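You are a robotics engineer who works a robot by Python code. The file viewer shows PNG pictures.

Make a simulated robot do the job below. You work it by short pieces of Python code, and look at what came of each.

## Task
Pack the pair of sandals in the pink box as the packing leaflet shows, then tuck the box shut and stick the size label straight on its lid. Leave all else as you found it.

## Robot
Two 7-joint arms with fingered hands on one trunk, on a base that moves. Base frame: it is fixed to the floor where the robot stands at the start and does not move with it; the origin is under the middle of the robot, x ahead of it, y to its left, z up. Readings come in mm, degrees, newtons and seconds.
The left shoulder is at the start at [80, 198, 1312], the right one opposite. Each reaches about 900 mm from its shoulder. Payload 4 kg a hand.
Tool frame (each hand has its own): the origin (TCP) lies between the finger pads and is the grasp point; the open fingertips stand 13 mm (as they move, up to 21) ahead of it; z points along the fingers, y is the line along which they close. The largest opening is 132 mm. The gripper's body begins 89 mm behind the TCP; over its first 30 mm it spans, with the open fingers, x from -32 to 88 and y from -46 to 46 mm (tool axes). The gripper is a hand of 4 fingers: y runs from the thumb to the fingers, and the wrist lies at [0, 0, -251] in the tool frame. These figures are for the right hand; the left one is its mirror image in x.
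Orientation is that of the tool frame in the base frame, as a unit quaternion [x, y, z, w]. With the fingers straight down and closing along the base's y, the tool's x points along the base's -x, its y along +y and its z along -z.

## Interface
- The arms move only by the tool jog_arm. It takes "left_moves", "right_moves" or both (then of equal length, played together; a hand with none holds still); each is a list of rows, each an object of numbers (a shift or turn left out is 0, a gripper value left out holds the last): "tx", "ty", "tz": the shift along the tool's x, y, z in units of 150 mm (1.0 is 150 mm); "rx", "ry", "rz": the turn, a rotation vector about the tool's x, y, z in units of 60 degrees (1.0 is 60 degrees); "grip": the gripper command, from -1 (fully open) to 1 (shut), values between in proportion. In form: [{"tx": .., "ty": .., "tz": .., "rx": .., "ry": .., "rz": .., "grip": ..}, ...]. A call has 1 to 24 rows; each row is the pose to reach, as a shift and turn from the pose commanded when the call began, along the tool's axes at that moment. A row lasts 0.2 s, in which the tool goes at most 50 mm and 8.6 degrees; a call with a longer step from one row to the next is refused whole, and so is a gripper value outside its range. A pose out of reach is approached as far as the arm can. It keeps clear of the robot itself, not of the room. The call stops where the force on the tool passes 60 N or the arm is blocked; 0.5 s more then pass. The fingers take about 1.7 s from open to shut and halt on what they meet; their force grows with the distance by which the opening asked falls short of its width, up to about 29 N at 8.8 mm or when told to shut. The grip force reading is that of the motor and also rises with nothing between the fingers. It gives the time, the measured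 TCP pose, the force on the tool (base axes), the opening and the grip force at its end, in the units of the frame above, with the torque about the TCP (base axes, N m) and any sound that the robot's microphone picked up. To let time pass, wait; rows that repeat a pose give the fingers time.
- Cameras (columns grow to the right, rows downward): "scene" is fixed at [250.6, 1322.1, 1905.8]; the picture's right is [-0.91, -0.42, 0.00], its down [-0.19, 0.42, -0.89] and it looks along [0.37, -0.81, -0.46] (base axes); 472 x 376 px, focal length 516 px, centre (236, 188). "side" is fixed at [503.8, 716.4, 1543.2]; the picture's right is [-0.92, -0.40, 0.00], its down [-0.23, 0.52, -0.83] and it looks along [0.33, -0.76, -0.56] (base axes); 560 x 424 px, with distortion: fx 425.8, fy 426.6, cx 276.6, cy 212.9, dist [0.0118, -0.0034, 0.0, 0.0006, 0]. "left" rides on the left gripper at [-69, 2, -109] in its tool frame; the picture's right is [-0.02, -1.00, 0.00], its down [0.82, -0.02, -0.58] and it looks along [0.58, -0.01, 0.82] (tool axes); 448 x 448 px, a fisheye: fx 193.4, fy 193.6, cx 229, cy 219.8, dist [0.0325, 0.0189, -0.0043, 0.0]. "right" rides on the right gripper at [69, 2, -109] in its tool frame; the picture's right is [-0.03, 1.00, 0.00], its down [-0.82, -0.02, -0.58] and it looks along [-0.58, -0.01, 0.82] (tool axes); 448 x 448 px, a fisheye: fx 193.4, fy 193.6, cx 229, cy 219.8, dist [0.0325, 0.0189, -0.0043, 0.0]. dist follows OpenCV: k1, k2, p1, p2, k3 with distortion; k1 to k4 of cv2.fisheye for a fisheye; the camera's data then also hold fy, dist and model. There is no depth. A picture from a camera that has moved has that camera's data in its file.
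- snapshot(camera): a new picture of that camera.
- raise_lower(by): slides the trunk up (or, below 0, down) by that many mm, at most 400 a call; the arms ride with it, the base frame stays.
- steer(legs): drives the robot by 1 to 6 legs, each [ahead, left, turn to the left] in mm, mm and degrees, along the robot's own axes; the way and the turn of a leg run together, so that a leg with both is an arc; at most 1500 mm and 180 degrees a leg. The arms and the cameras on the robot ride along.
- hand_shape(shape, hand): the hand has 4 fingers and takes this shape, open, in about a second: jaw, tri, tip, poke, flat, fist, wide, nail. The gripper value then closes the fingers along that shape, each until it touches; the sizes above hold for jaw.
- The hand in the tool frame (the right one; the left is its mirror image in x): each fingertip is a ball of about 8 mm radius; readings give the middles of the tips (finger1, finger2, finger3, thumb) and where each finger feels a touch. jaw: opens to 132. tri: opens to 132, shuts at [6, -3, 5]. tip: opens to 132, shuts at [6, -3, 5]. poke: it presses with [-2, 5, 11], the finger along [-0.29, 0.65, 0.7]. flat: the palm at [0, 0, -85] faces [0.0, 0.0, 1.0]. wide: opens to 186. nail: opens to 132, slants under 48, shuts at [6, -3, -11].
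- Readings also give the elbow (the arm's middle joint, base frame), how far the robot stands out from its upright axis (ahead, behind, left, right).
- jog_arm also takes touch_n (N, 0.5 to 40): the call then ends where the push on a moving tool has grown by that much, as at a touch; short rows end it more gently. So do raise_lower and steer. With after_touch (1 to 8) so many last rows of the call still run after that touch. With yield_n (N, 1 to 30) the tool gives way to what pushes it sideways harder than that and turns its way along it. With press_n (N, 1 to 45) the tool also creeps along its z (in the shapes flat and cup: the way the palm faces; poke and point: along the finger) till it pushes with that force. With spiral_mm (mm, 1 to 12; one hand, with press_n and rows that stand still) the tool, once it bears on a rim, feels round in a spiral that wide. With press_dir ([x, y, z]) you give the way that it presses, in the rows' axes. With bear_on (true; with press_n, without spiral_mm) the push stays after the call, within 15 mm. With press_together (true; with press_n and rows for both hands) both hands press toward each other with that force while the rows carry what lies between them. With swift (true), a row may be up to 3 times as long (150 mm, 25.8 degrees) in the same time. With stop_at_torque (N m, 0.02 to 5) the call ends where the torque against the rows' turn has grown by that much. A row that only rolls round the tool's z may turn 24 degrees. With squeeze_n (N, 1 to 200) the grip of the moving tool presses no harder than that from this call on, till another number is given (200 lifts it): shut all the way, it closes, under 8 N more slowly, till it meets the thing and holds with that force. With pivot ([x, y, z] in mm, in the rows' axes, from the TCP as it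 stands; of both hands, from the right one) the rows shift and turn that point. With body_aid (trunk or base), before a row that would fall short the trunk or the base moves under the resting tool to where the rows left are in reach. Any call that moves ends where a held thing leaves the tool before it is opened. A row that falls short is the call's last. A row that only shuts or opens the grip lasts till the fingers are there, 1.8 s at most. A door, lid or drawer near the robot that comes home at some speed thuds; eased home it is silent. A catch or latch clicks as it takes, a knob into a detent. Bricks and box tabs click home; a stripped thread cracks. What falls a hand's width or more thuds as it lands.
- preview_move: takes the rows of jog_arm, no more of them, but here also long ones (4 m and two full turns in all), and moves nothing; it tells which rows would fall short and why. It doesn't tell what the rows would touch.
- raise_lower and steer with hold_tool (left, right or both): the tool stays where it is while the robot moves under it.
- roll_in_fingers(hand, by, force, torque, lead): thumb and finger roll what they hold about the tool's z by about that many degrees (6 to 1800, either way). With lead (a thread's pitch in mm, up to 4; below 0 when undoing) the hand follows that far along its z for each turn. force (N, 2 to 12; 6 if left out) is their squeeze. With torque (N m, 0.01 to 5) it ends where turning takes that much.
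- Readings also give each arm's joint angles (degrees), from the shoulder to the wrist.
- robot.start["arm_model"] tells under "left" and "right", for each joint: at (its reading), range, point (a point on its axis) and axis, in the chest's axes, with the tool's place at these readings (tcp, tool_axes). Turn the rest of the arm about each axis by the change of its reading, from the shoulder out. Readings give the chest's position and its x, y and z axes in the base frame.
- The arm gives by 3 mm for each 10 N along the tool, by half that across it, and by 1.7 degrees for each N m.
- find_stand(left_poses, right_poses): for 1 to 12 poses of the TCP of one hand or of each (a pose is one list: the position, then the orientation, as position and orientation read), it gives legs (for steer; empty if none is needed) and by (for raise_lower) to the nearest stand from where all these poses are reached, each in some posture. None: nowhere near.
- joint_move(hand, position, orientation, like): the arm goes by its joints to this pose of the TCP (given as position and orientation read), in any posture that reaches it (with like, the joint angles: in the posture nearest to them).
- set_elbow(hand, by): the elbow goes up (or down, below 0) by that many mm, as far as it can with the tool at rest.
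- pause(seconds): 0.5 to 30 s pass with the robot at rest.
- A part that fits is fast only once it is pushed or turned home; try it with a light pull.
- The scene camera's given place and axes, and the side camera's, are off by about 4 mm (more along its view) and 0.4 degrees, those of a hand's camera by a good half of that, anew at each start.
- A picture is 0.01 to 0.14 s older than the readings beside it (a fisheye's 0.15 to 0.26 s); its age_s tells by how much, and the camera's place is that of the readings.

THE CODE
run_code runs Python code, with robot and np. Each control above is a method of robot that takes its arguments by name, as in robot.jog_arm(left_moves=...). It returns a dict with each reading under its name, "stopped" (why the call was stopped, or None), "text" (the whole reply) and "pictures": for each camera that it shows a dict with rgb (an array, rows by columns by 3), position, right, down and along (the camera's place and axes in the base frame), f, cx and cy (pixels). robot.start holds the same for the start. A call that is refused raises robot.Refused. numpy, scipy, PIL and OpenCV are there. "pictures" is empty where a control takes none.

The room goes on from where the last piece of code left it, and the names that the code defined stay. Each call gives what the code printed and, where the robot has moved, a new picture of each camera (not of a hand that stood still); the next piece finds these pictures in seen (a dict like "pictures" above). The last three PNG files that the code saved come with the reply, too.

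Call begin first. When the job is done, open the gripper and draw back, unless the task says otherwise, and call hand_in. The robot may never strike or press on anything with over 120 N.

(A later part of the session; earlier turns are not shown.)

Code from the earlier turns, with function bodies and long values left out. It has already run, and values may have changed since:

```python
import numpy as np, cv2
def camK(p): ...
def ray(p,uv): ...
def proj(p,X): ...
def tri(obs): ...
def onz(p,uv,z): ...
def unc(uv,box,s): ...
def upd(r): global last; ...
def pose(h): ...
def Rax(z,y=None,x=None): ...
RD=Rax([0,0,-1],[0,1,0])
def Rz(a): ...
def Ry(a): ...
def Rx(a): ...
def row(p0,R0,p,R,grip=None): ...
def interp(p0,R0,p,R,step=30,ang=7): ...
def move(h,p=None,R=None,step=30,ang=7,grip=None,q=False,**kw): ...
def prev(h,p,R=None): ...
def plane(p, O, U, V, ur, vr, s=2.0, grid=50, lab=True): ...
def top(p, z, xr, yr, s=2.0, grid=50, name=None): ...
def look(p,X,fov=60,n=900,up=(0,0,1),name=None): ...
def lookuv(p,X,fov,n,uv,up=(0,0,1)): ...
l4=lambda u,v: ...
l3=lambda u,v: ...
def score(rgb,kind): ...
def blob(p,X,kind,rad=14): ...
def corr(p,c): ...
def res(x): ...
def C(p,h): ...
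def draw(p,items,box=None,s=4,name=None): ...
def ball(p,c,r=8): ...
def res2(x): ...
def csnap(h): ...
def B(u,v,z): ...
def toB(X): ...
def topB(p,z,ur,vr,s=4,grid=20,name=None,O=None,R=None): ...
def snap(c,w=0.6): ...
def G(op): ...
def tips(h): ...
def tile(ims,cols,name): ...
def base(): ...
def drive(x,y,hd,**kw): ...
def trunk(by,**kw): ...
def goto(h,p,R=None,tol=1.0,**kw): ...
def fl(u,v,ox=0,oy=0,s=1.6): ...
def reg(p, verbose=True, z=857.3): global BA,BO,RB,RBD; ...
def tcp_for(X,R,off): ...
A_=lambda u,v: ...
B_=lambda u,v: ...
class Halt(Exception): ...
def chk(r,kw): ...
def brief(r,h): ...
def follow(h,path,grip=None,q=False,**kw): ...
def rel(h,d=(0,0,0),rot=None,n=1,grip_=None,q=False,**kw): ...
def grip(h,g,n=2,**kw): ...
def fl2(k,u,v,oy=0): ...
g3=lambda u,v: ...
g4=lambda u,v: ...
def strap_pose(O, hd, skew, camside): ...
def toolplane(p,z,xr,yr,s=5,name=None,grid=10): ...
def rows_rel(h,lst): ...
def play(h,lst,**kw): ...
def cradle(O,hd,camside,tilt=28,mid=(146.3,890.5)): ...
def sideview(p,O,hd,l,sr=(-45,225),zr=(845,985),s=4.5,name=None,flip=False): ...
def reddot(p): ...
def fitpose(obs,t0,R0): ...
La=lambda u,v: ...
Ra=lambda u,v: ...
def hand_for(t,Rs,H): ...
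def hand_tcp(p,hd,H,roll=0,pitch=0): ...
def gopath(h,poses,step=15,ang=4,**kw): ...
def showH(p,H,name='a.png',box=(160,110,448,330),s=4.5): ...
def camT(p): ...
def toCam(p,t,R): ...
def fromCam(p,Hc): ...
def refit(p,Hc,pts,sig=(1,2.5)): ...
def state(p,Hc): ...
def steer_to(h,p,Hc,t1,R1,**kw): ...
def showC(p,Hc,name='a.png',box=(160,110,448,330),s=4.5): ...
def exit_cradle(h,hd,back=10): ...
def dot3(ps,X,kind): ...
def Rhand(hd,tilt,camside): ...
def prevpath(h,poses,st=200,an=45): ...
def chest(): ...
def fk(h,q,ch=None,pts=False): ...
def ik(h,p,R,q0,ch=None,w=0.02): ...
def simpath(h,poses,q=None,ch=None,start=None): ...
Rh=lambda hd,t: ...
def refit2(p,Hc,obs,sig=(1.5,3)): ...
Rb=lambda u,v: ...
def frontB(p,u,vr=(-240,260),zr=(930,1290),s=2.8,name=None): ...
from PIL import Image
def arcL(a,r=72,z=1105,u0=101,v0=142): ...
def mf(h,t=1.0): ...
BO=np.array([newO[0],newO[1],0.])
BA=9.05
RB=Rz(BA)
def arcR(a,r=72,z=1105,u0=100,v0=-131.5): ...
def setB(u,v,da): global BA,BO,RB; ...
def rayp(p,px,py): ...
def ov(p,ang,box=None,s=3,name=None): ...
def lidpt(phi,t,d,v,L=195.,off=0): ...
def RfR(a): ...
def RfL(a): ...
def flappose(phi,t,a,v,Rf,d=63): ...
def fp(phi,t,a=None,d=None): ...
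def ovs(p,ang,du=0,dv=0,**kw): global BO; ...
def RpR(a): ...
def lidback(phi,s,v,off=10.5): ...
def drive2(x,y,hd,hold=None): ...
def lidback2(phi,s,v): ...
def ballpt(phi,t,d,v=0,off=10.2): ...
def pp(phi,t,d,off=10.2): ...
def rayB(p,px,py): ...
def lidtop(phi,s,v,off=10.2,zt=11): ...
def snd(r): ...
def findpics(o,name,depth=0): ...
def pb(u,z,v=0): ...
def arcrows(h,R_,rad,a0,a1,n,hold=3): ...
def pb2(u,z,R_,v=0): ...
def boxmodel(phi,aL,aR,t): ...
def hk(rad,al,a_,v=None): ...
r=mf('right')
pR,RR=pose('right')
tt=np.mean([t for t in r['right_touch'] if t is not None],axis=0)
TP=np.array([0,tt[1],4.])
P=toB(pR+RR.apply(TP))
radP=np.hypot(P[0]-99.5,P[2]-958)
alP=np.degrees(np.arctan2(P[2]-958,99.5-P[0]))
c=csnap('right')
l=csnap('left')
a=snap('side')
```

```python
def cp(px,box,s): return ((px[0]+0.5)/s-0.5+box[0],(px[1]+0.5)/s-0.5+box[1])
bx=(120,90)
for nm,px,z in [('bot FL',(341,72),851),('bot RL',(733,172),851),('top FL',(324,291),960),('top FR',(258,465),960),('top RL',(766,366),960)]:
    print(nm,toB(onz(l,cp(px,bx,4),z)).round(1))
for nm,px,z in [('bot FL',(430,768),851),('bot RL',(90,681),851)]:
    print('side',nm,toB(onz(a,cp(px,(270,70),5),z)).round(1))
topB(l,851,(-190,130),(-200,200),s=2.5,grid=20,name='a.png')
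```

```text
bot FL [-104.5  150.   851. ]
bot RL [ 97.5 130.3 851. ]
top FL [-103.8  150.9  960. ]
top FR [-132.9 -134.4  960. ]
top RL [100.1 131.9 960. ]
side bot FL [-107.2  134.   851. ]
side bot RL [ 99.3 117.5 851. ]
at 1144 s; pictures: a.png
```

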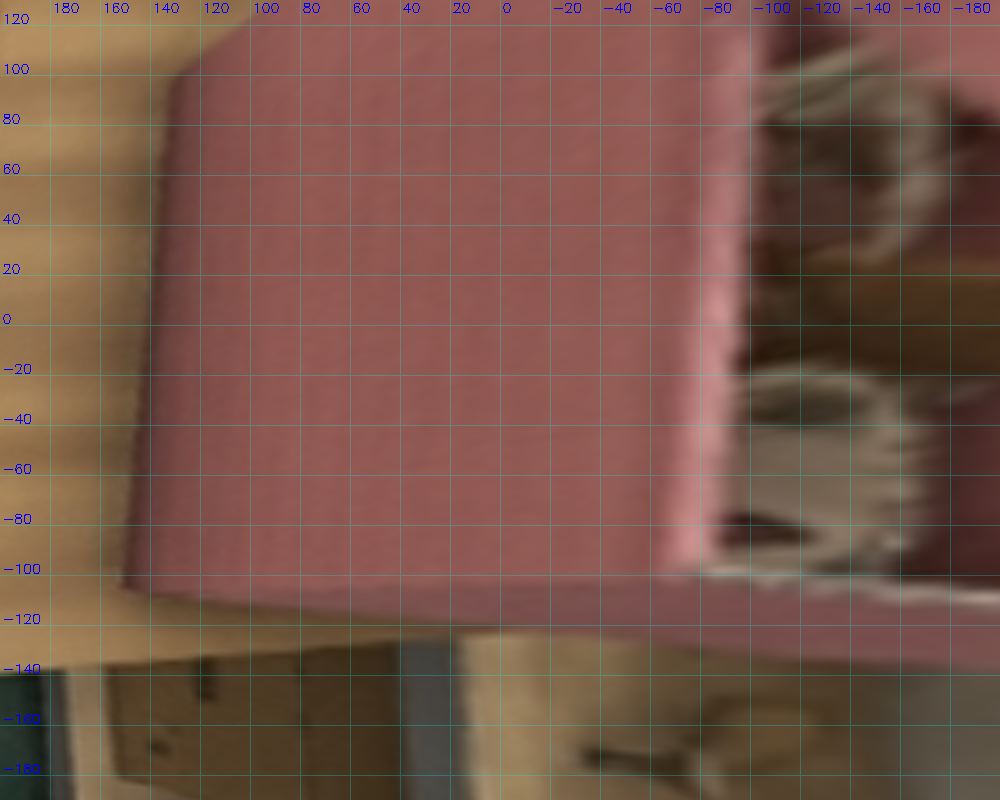

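```python
setB(-17.5,-6,-5.7)
pR,RR=pose('right'); P=toB(pR+RR.apply(TP)); print(P, np.hypot(P[0]-100,P[2]-958), np.degrees(np.arctan2(P[2]-958,100-P[0])))
from scipy.spatial.transform import Rotation as Rot
def swing(p0,R0,ang,hu=100.5):
    Hh=B(hu,0,958); Q=RB*Ry(ang)*RB.inv()
    return (Hh+Q.apply(p0-Hh),Q*R0)
print(toB(swing(pR,RR,20)[0]))
prevpath('right',[swing(pR,RR,a_) for a_ in range(8,49,8)])
for a0,a1 in [(3,15),(18,30),(33,45)]:
    gopath('right',[swing(pR,RR,a_) for a_ in range(a0,a1+1,3)],step=8,touch_n=3.5)
    mf('right')
l=csnap('left'); c=csnap('right')
ov(c,(-16,90,91,72),s=2,name='b.png'); ov(l,(-16,90,91,72),box=(120,90,380,340),s=3.5,name='c.png');
```

```text
box [ 784.58 -391.36    0.  ] -2.749999999999999
[ -23.9   -17.41 1124.66] 207.672529095066 53.37092503300345
[  36.91  -17.8  1158.86]
[1, 2, 3, 4, 5, 6] every row is in reach
right p [ 802.5 -411.  1152.2] z [ 0.99  0.06 -0.14] y [-0.14  0.02 -0.99] F [-0.9 -0.6 -1.1] M [ 0.06 -0.02 -0.04] open 7.0 gf 10.1 
    touch [[17.5, 1.3, 3.8], [-19.0, 2.7, 3.3], [-18.1, -1.3, 3.4], [19.0, -1.5, 4.4]]
  mean [-0.11, -0.84, -0.86] M [0.04, 0.03, -0.02] op 7.0 touch [[17.8, 2.2, 3.5], [-19.3, 1.6, 2.9], [-17.1, -1.0, 3.5], [18.1, -0.3, 4.1]]
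right p [ 856.8 -410.5 1167.6] z [ 0.92  0.05 -0.39] y [-0.39  0.03 -0.92] F [-0.4  1.6  0.5] M [ 0.03 -0.01 -0.02] open 7.0 gf 9.7 
    touch [[17.7, 2.2, 2.6], [-18.3, 2.4, 3.2], [-17.3, -1.5, 3.8], [19.3, -2.0, 3.8]]
  mean [-0.3, 2.27, -0.35] M [-0.01, -0.06, -0.04] op 7.0 touch [[17.7, 2.0, 3.5], [-18.3, 2.4, 2.9], [-18.6, -0.8, 3.2], [19.4, -2.2, 4.2]]
right p [ 899.6 -415.4 1169.1] z [ 0.82  0.05 -0.57] y [-0.57  0.04 -0.82] F [-0.9  0.9  0.4] M [-0.02 -0.07  0.02] open 6.9 gf 10.3 STOP: stopped in row 10 (right hand): the force on the tool changed by as much as was asked; the commanded pose now 
    touch [[18.6, 2.4, 1.9], [-18.8, 3.7, 3.3], [-17.8, -0.6, 4.5], [19.2, -2.0, 3.9]]
  mean [-0.19, 0.33, 0.66] M [-0.03, -0.06, -0.01] op 6.9 touch [[18.6, 1.7, 2.0], [-18.4, 3.0, 2.5], [-18.1, -1.1, 4.2], [18.4, -1.8, 4.0]]
at 1156 s; pictures: scene, right, side, b.png, c.png
```

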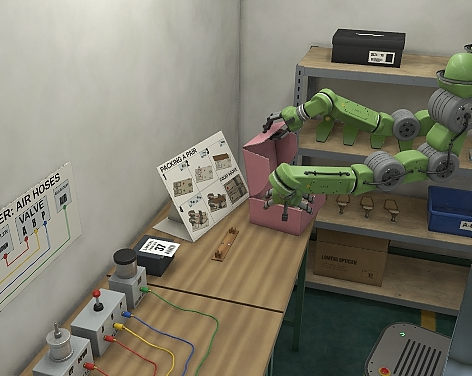

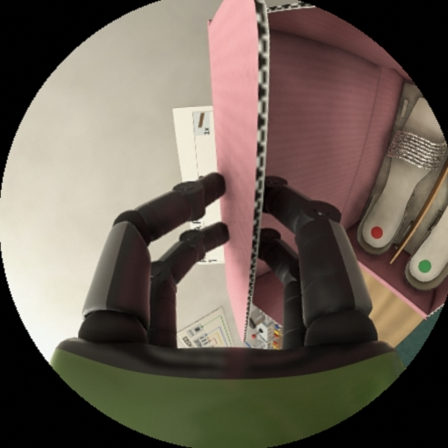

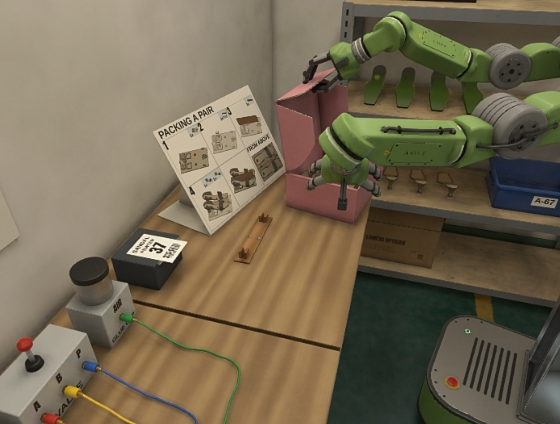

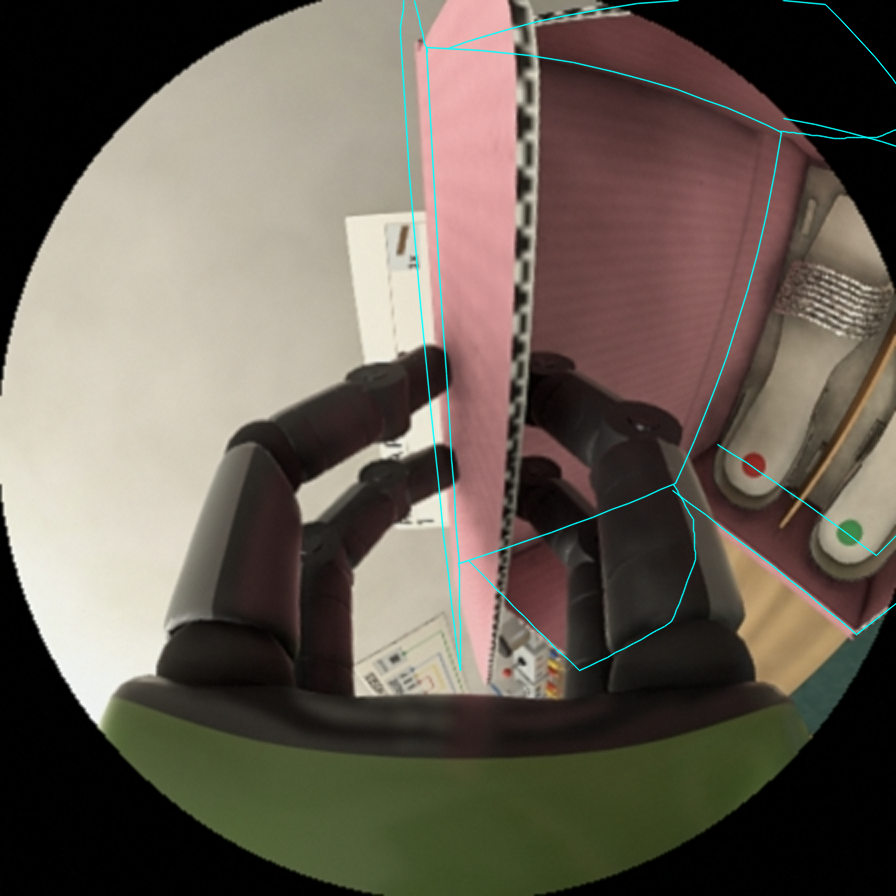

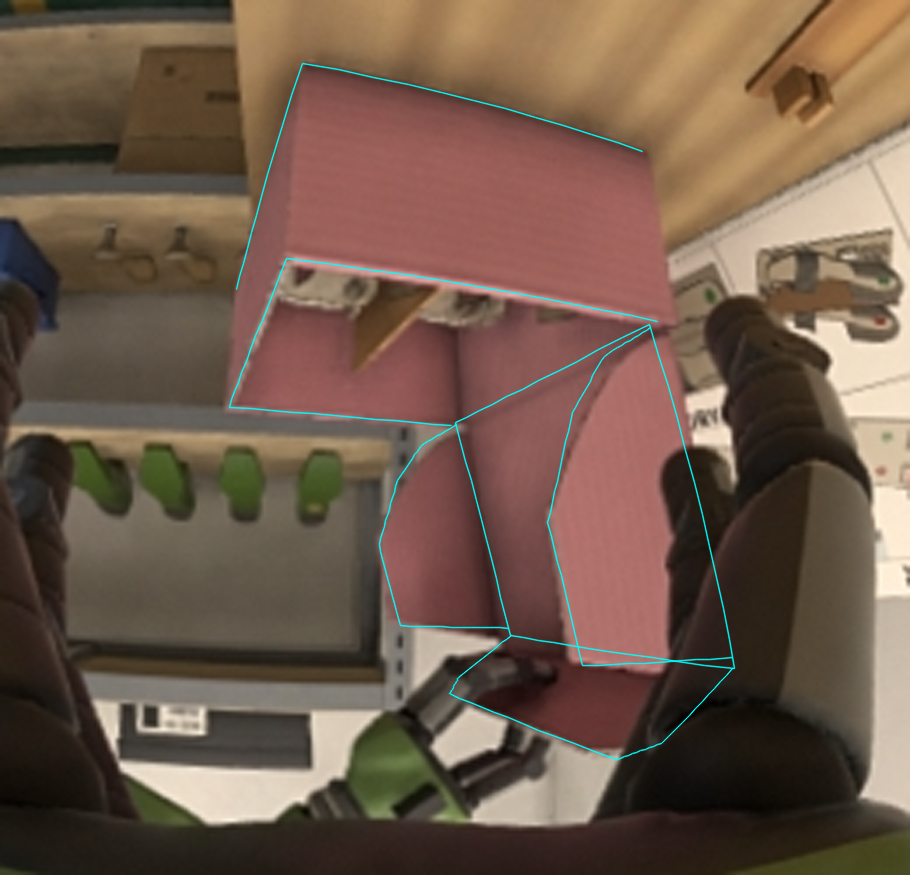

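```python
pR,RR=pose('right')
gopath('right',[swing(pR,RR,a_,106) for a_ in [3,6,9,12]],step=8); mf('right')
pR,RR=pose('right')
for a0 in [-8,-16,-22,-28]:
    gopath('right',[swing(pR,RR,a_,106) for a_ in [a0+4,a0]],step=8); print(a0); mf('right',1.5)
l=csnap('left'); c=csnap('right')
ov(c,(4,90,91,82),s=2,name='b.png'); ov(l,(4,90,91,82),box=(120,90,380,340),s=3.5,name='c.png');
```

```text
right p [ 942.9 -417.1 1163.4] z [ 0.68  0.06 -0.73] y [-0.73  0.05 -0.68] F [0.5 0.  2.6] M [ 0.04 -0.06 -0.02] open 7.0 gf 9.8 
    touch [[18.3, 1.8, 1.8], [-19.2, 3.0, 2.4], [-18.3, -1.2, 3.6], [19.1, -2.0, 4.8]]
  mean [0.28, -0.2, 1.91] M [0.01, -0.07, -0.01] op 7.0 touch [[17.3, 1.8, 1.2], [-19.4, 2.4, 2.1], [-17.9, -0.9, 4.3], [19.0, -1.9, 4.7]]
right p [ 913.1 -415.7 1168.4] z [ 0.78  0.05 -0.63] y [-0.63  0.05 -0.78] F [0.  1.8 1.6] M [ 0.02 -0.03  0.04] open 7.0 gf 10.2 
    touch [[17.7, 1.4, 1.5], [-19.0, 3.3, 2.7], [-18.1, -1.7, 4.6], [18.8, -2.0, 5.2]]
-8
  mean [0.23, 1.82, 0.81] M [0.03, -0.06, 0.01] op 7.0 touch [[18.5, 2.5, 1.7], [-18.4, 3.1, 1.8], [-18.2, -1.3, 4.3], [19.2, -1.9, 5.0]]
right p [ 884.7 -414.3 1169.4] z [ 0.86  0.05 -0.51] y [-0.51  0.04 -0.86] F [ 0.2 -0.3 -1. ] M [ 0.04  0.   -0.01] open 7.0 gf 10.0 
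    touch [[17.8, 1.7, 2.9], [-18.5, 2.7, 3.1], [-17.6, -0.5, 4.3], [19.1, -2.1, 4.5]]
-16
  mean [0.02, -0.94, -0.05] M [0.03, -0.02, -0.03] op 7.0 touch [[17.8, 1.3, 2.2], [-19.5, 2.9, 3.1], [-17.3, -1.0, 3.6], [19.6, -1.8, 3.4]]
right p [ 861.9 -412.7 1169.4] z [ 0.9   0.05 -0.43] y [-0.43  0.04 -0.9 ] F [-0.9 -0.1 -0.5] M [ 0.02 -0.03 -0.02] open 7.0 gf 9.9 
    touch [[16.8, 2.0, 2.9], [-19.6, 2.6, 2.7], [-17.6, -1.1, 4.2], [19.1, -1.9, 4.0]]
-22
  mean [0.39, -0.55, -0.28] M [-0.03, 0.01, 0.0] op 7.0 touch [[18.2, 1.0, 2.8], [-18.9, 2.6, 3.7], [-18.3, 0.6, 4.3], [19.1, -1.8, 4.7]]
right p [ 841.  -413.7 1163.4] z [ 0.94  0.05 -0.32] y [-0.33  0.04 -0.94] F [-1.3  2.8  0.7] M [-0.01 -0.1   0.01] open 7.0 gf 10.1 
    touch [[18.0, 0.3, 2.0], [-19.3, 3.6, 2.7], [-17.6, -0.9, 4.1], [19.1, -2.8, 5.0]]
-28
  mean [0.17, 3.56, 1.7] M [0.02, -0.08, 0.01] op 7.0 touch [[18.3, 0.7, 2.1], [-18.8, 2.7, 3.8], [-17.7, -0.8, 4.4], [19.0, -1.5, 5.4]]
at 1171 s; pictures: scene, right, side, b.png, c.png
```

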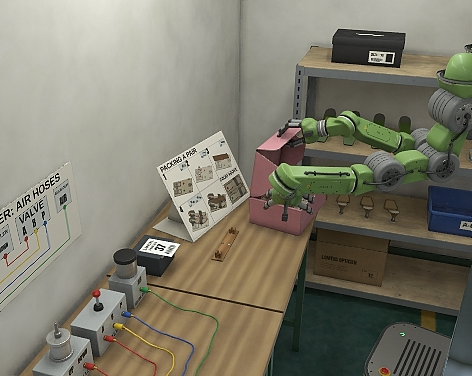

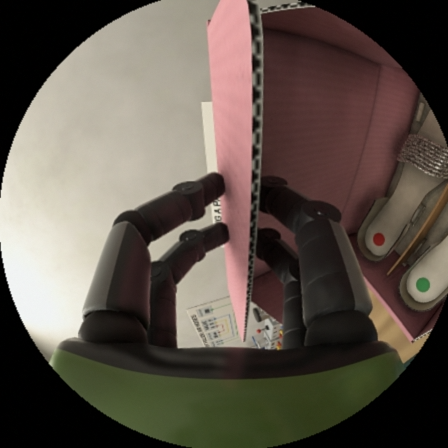

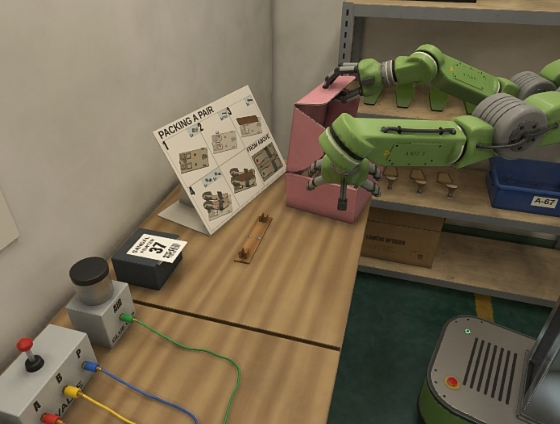

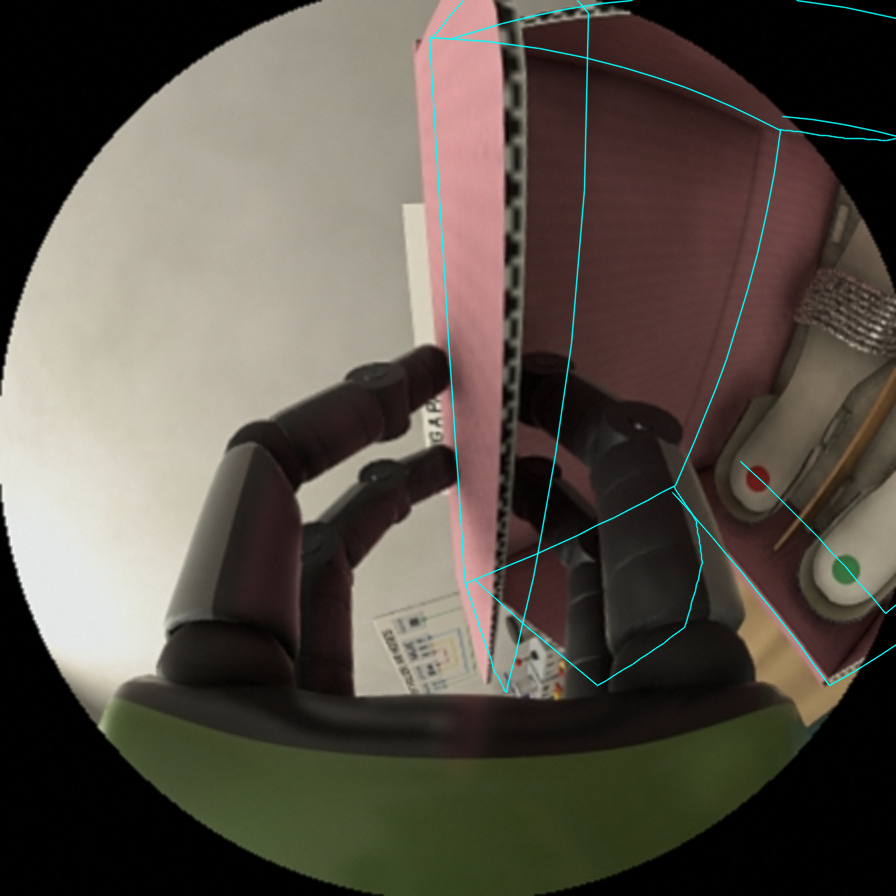

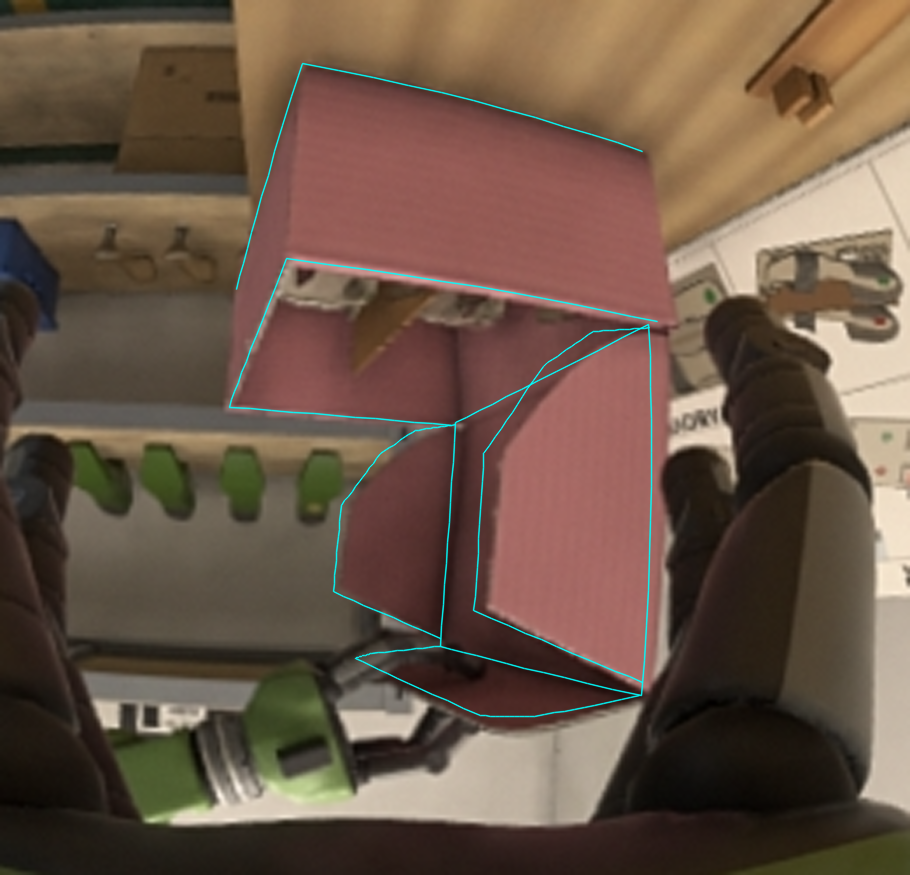

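```python
pR,RR=pose('right')
gopath('right',[(pR+np.array([0,-0.7,1.]),RB*Ry(-6)*RB.inv()*RR)],step=3,ang=3)
grip('right',G(40),n=3)
pR,RR=pose('right')
gopath('right',[(pR+RB.apply([-70,0,10]),RR)],step=12,touch_n=3)
gopath('right',[(B(-150,-30,1120),RfR(65))],step=20)
l=csnap('left'); c=csnap('right')
ov(c,(4,90,91,78),s=2,name='b.png'); ov(l,(4,90,91,78),box=(120,90,380,340),s=3.5,name='c.png');
```

```text
right p [ 842.6 -416.8 1161.7] z [ 0.97  0.04 -0.22] y [-0.22  0.03 -0.97] F [ 0.2 -0.8 -1.4] M [ 0.05  0.   -0.02] open 7.0 gf 10.1 
    touch [[16.9, 0.8, 3.4], [-18.9, 2.4, 2.5], [-17.7, -0.8, 4.0], [18.2, -1.5, 3.9]]
right p [ 841.5 -414.7 1164.3] z [ 0.97  0.04 -0.22] y [-0.22  0.03 -0.97] F [ 0.4 -0.6  0.1] M [ 0.01  0.01 -0.01] open 40.4 gf 0.1 
right p [ 770.9 -410.6 1173.2] z [ 0.97  0.04 -0.22] y [-0.22  0.03 -0.97] F [0.  0.5 0. ] M [-0.02 -0.03  0.  ] open 40.4 gf 0.0 
right p [ 633.6 -415.5 1120. ] z [ 0.91 -0.04 -0.42] y [-0.42  0.02 -0.91] F [ 1.  -0.2 -0.8] M [ 0.03 -0.04  0.01] open 40.4 gf 0.0
at 1181 s; pictures: scene, right, side, b.png, c.png
```

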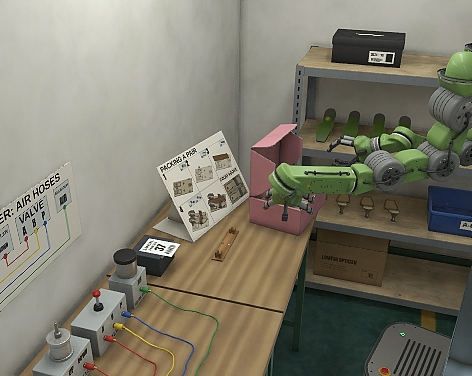

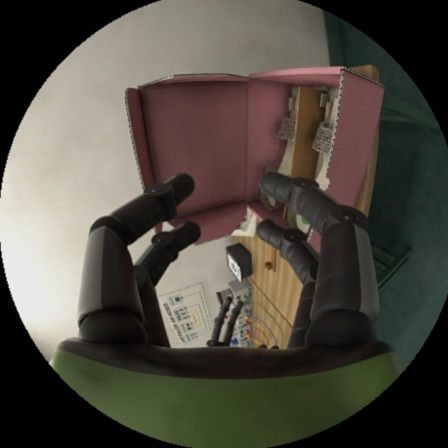

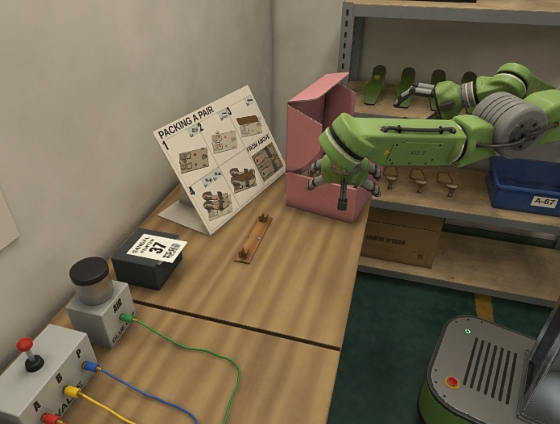

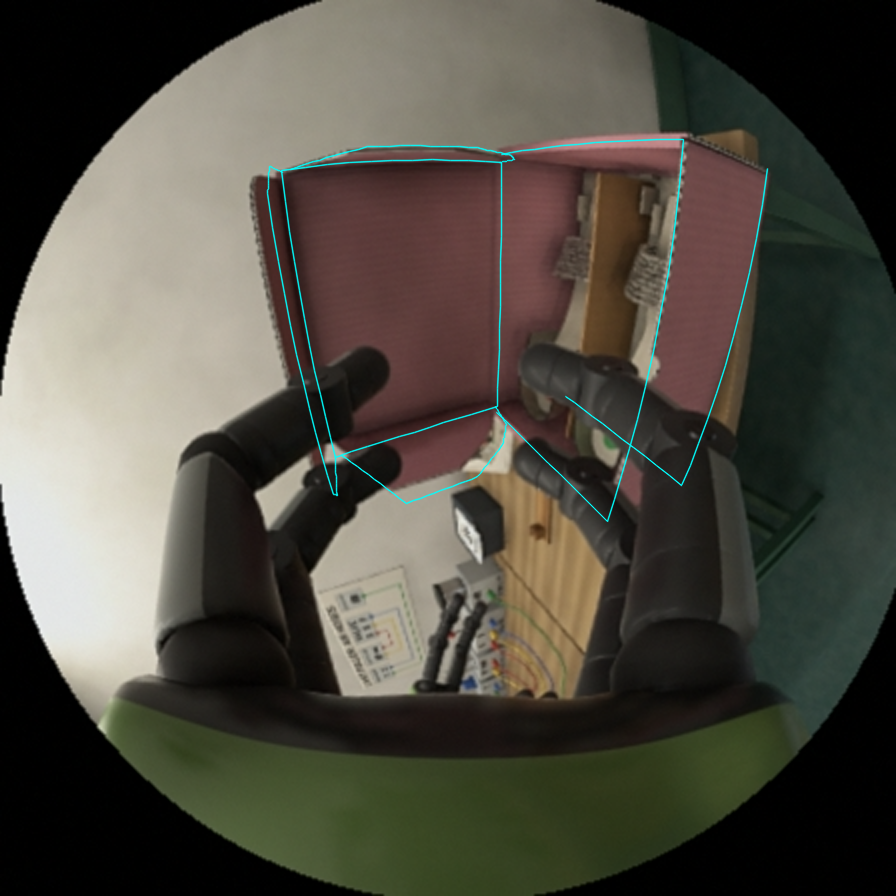

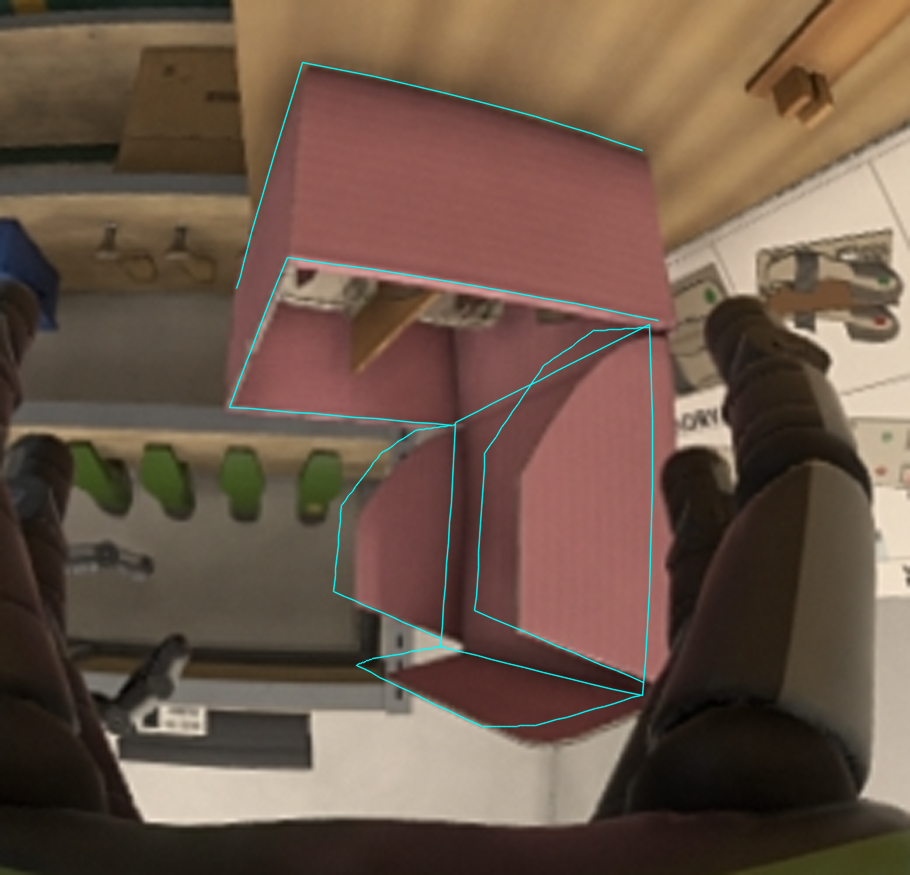

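```python
BALL2=np.array([-18,0,8.5])
def pushpose(O,hd,u,z=925):
    R_=Rz(hd)*Ry(-42)*RD
    return (np.array([O[0],O[1],0])+Rz(hd).apply([u,0,z])-R_.apply(BALL2),R_)
O1=BO[:2].copy(); O2=np.array([816.,-385.]); h1=BA; h2=7.0
path=[(B(-190,-20,1030),RB*Ry(-55)*Rz(45)*RD),pushpose(O1,h1,-150,935),pushpose(O1,h1,-122)]
prevpath('right',path+[pushpose(O2,h2,-110)])
gopath('right',path,step=20,ang=7,grip=G(110))
gopath('right',[pushpose(O1,h1,-110)],step=3)
mf('right')
gopath('right',[pushpose(O1+(O2-O1)*k,h1+(h2-h1)*k,-110) for k in np.linspace(0.1,1,10)],step=3,ang=1.5,touch_n=7)
mf('right')
gopath('right',[pushpose(O2,h2,-135)],step=4)
setB(*(RB.inv().apply([O2[0]-BO[0],O2[1]-BO[1],0])[:2]),h2-BA)
l=csnap('left'); c=csnap('right')
ov(c,(-2,90,91,76),s=2,name='b.png'); ov(l,(-2,90,91,76),box=(120,90,380,340),s=3.5,name='c.png');
```

```text
[2, 4, 5, 6] every row is in reach
right p [ 644.1 -385.2  919.4] z [ 0.67 -0.03 -0.75] y [0.05 1.   0.  ] F [ 0.6 -0.2  0.8] M [ 0.03  0.07 -0.01] open 108.2 gf 0.2 
right p [ 653.5 -384.7  918.7] z [ 0.67 -0.03 -0.75] y [0.05 1.   0.  ] F [ 0.8 -0.9 -1.2] M [-0.03 -0.03  0.  ] open 108.2 gf 0.0 
  mean [0.16, -0.06, 0.09] M [0.02, 0.0, 0.02] op 108.2 touch None
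right p [ 689.1 -400.5  921.2] z [ 0.67  0.08 -0.74] y [-0.12  0.99 -0.  ] F [-2.8 -0.2  0.3] M [-0.01 -0.02 -0.12] open 109.2 gf 0.1 
    touch [None, None, [-23.2, -68.2, 13.8], None]
  mean [-1.9, -0.05, 0.23] M [0.0, -0.04, -0.1] op 109.7 touch [None, None, [-22.3, -68.0, 13.1], None]
right p [ 661.8 -402.5  918.3] z [ 0.66  0.08 -0.74] y [-0.12  0.99  0.  ] F [ 0.1 -0.1  0.6] M [ 0.01  0.02 -0.01] open 109.7 gf 0.0 
box [ 816. -385.    0.] 7.000000000000001
at 1196 s; pictures: scene, right, side, b.png, c.png
```

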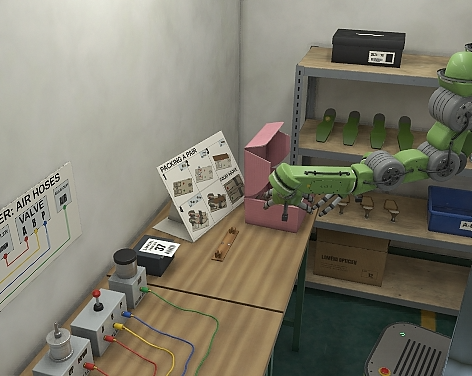

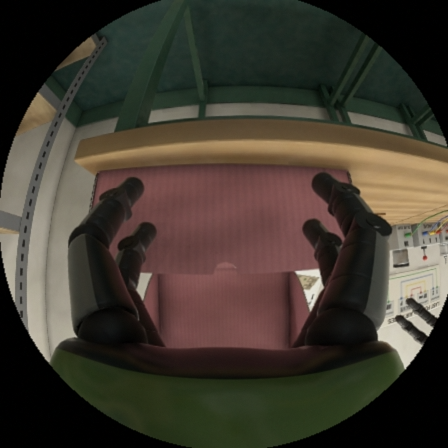

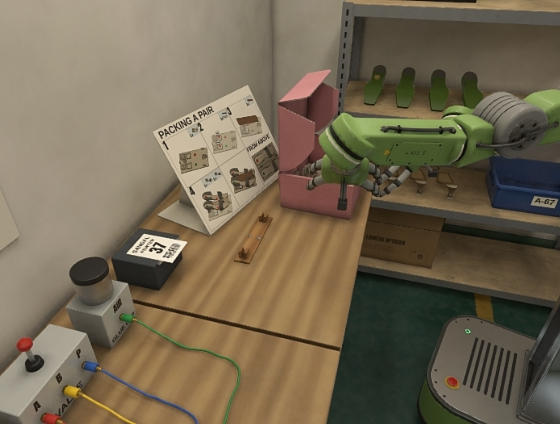

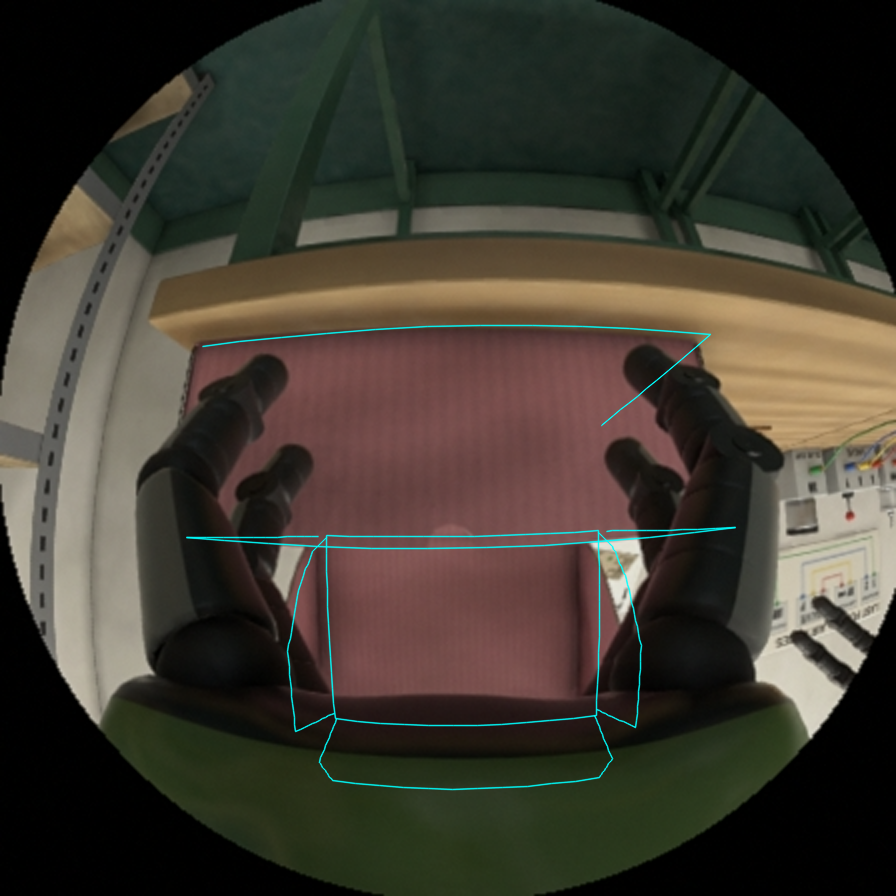

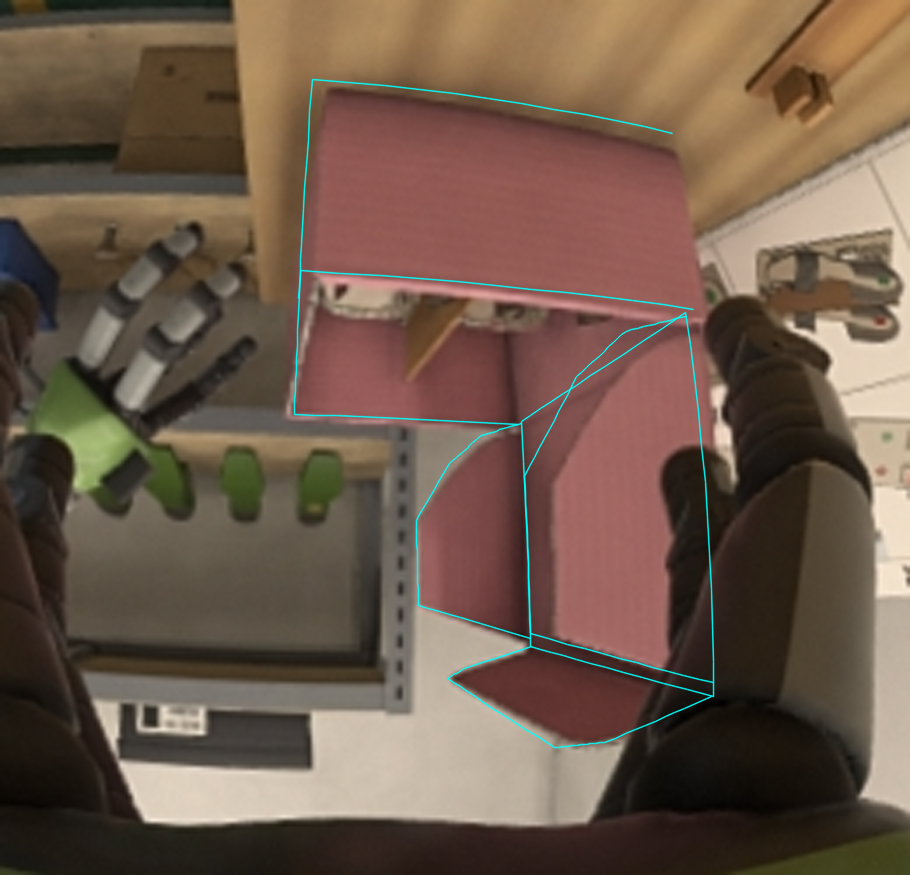

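```python
path=[(B(-170,-5,1020),RpR(35)),(B(-70,-5,1060),RpR(12))]
prevpath('right',path); gopath('right',path,step=20,ang=6,grip=-1)
c=csnap('right'); CT=c
Image.fromarray(c['rgb']).resize((896,896)).save('b.png')
topB(c,959,(-130,130),(-180,180),s=3.1,grid=10,name='a.png')
```

```text
[1, 2] every row is in reach
right p [ 748.  -399.9 1059. ] z [ 0.2   0.03 -0.98] y [-0.12  0.99  0.  ] F [-0.4  0.3  0. ] M [ 0.01 -0.01  0.  ] open 131.7 gf 0.1
at 1200 s; pictures: scene, right, side, b.png, a.png
```

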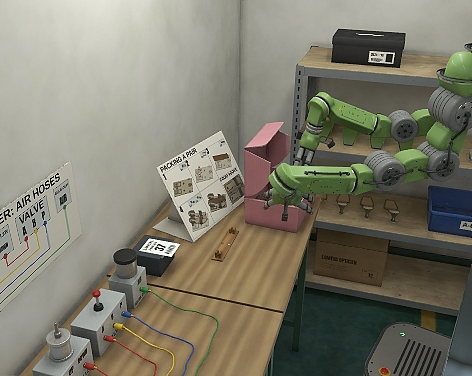

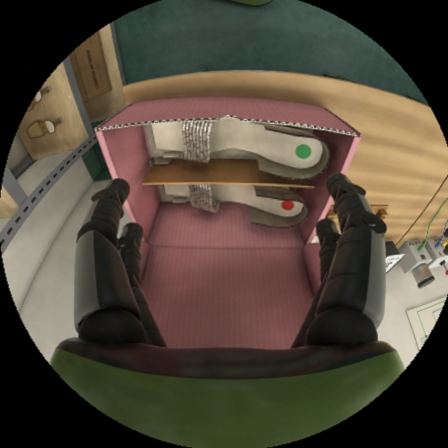

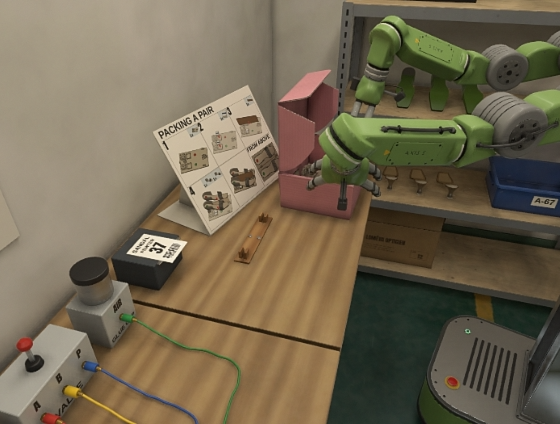

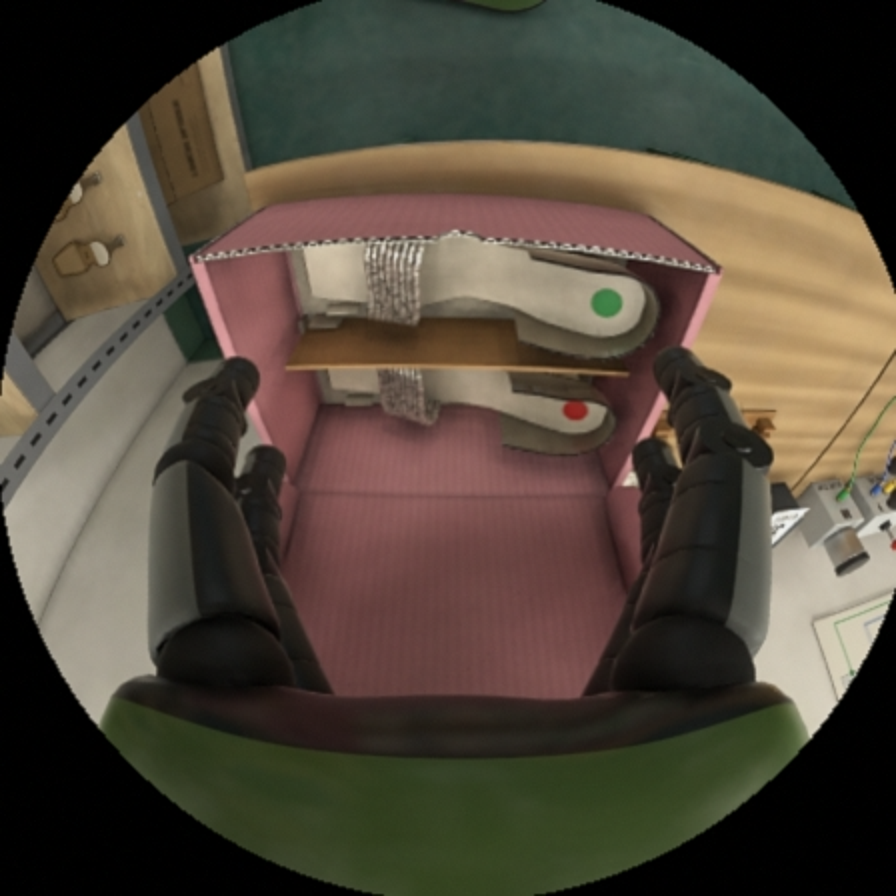

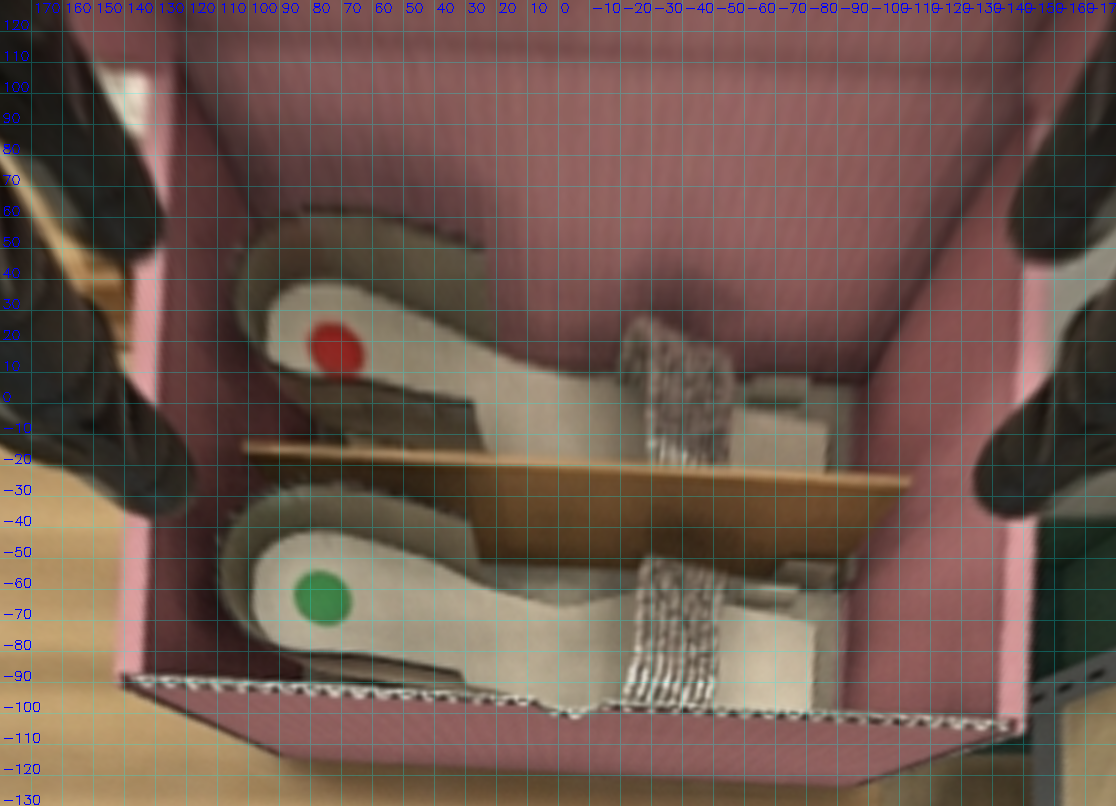

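```python
setB(3.6,-8.7,-3.0)
HU=104.
def boxmodel(phi,aL,aR,t):
    ph=np.radians(phi); S=np.array([-np.sin(ph),0,np.cos(ph)]); N=np.array([-np.cos(ph),0,-np.sin(ph)]); V_=np.array([0,1.,0])
    H=np.array([HU,0,958.]); w=134.5
    L=[[H+V_*w,H+V_*w+S*197,H-V_*w+S*197,H-V_*w,H+V_*w]]
    out=[(0,2),(38,13),(68,38),(98,86),(98,157),(0,190)]
    for sg,a_ in [(1,aL),(-1,aR)]:
        D=sg*V_*np.cos(np.radians(a_))+N*np.sin(np.radians(a_))
        L.append([H+sg*V_*w+D*d+S*s for d,s in out])
    T=S*np.cos(np.radians(t))+N*np.sin(np.radians(t))
    L.append([H+S*197+V_*v+T*d for v,d in [(133,0),(132,62),(114,81),(-114,81),(-132,62),(-133,0)]])
    L.append([np.array(x,float) for x in [(99,142.5,959),(-100,142.5,959),(-100,-142.5,959),(99,-142.5,959)]])
    L.append([np.array(x,float) for x in [(101,147,851),(-101,147,851),(-101,-147,851)]])
    return [[B(*q) for q in l] for l in L]
viewR=(B(-50,-134.5,1055),RpR(25))
gopath('right',[(B(-75,-100,1060),RpR(20)),viewR],step=20,ang=6,grip=G(70))
c=csnap('right'); l=csnap('left')
ov(l,(-2,90,91,76),box=(120,90,380,340),s=3.5,name='c.png')
ov(c,(-2,90,91,76),box=(150,90,310,350),s=4,name='b.png')
frontB(c,9,vr=(-175,-95),zr=(900,1150),s=4,name='a.png')
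```

```text
box [ 820.63 -393.2     0.  ] 4.000000000000001
right p [ 780.7 -529.4 1054.4] z [ 0.42  0.03 -0.9 ] y [-0.08  1.   -0.  ] F [ 0.7 -0.2 -0.7] M [ 0.01 -0.02  0.02] open 69.7 gf 0.1
at 1203 s; pictures: scene, right, side, c.png, b.png, a.png
```

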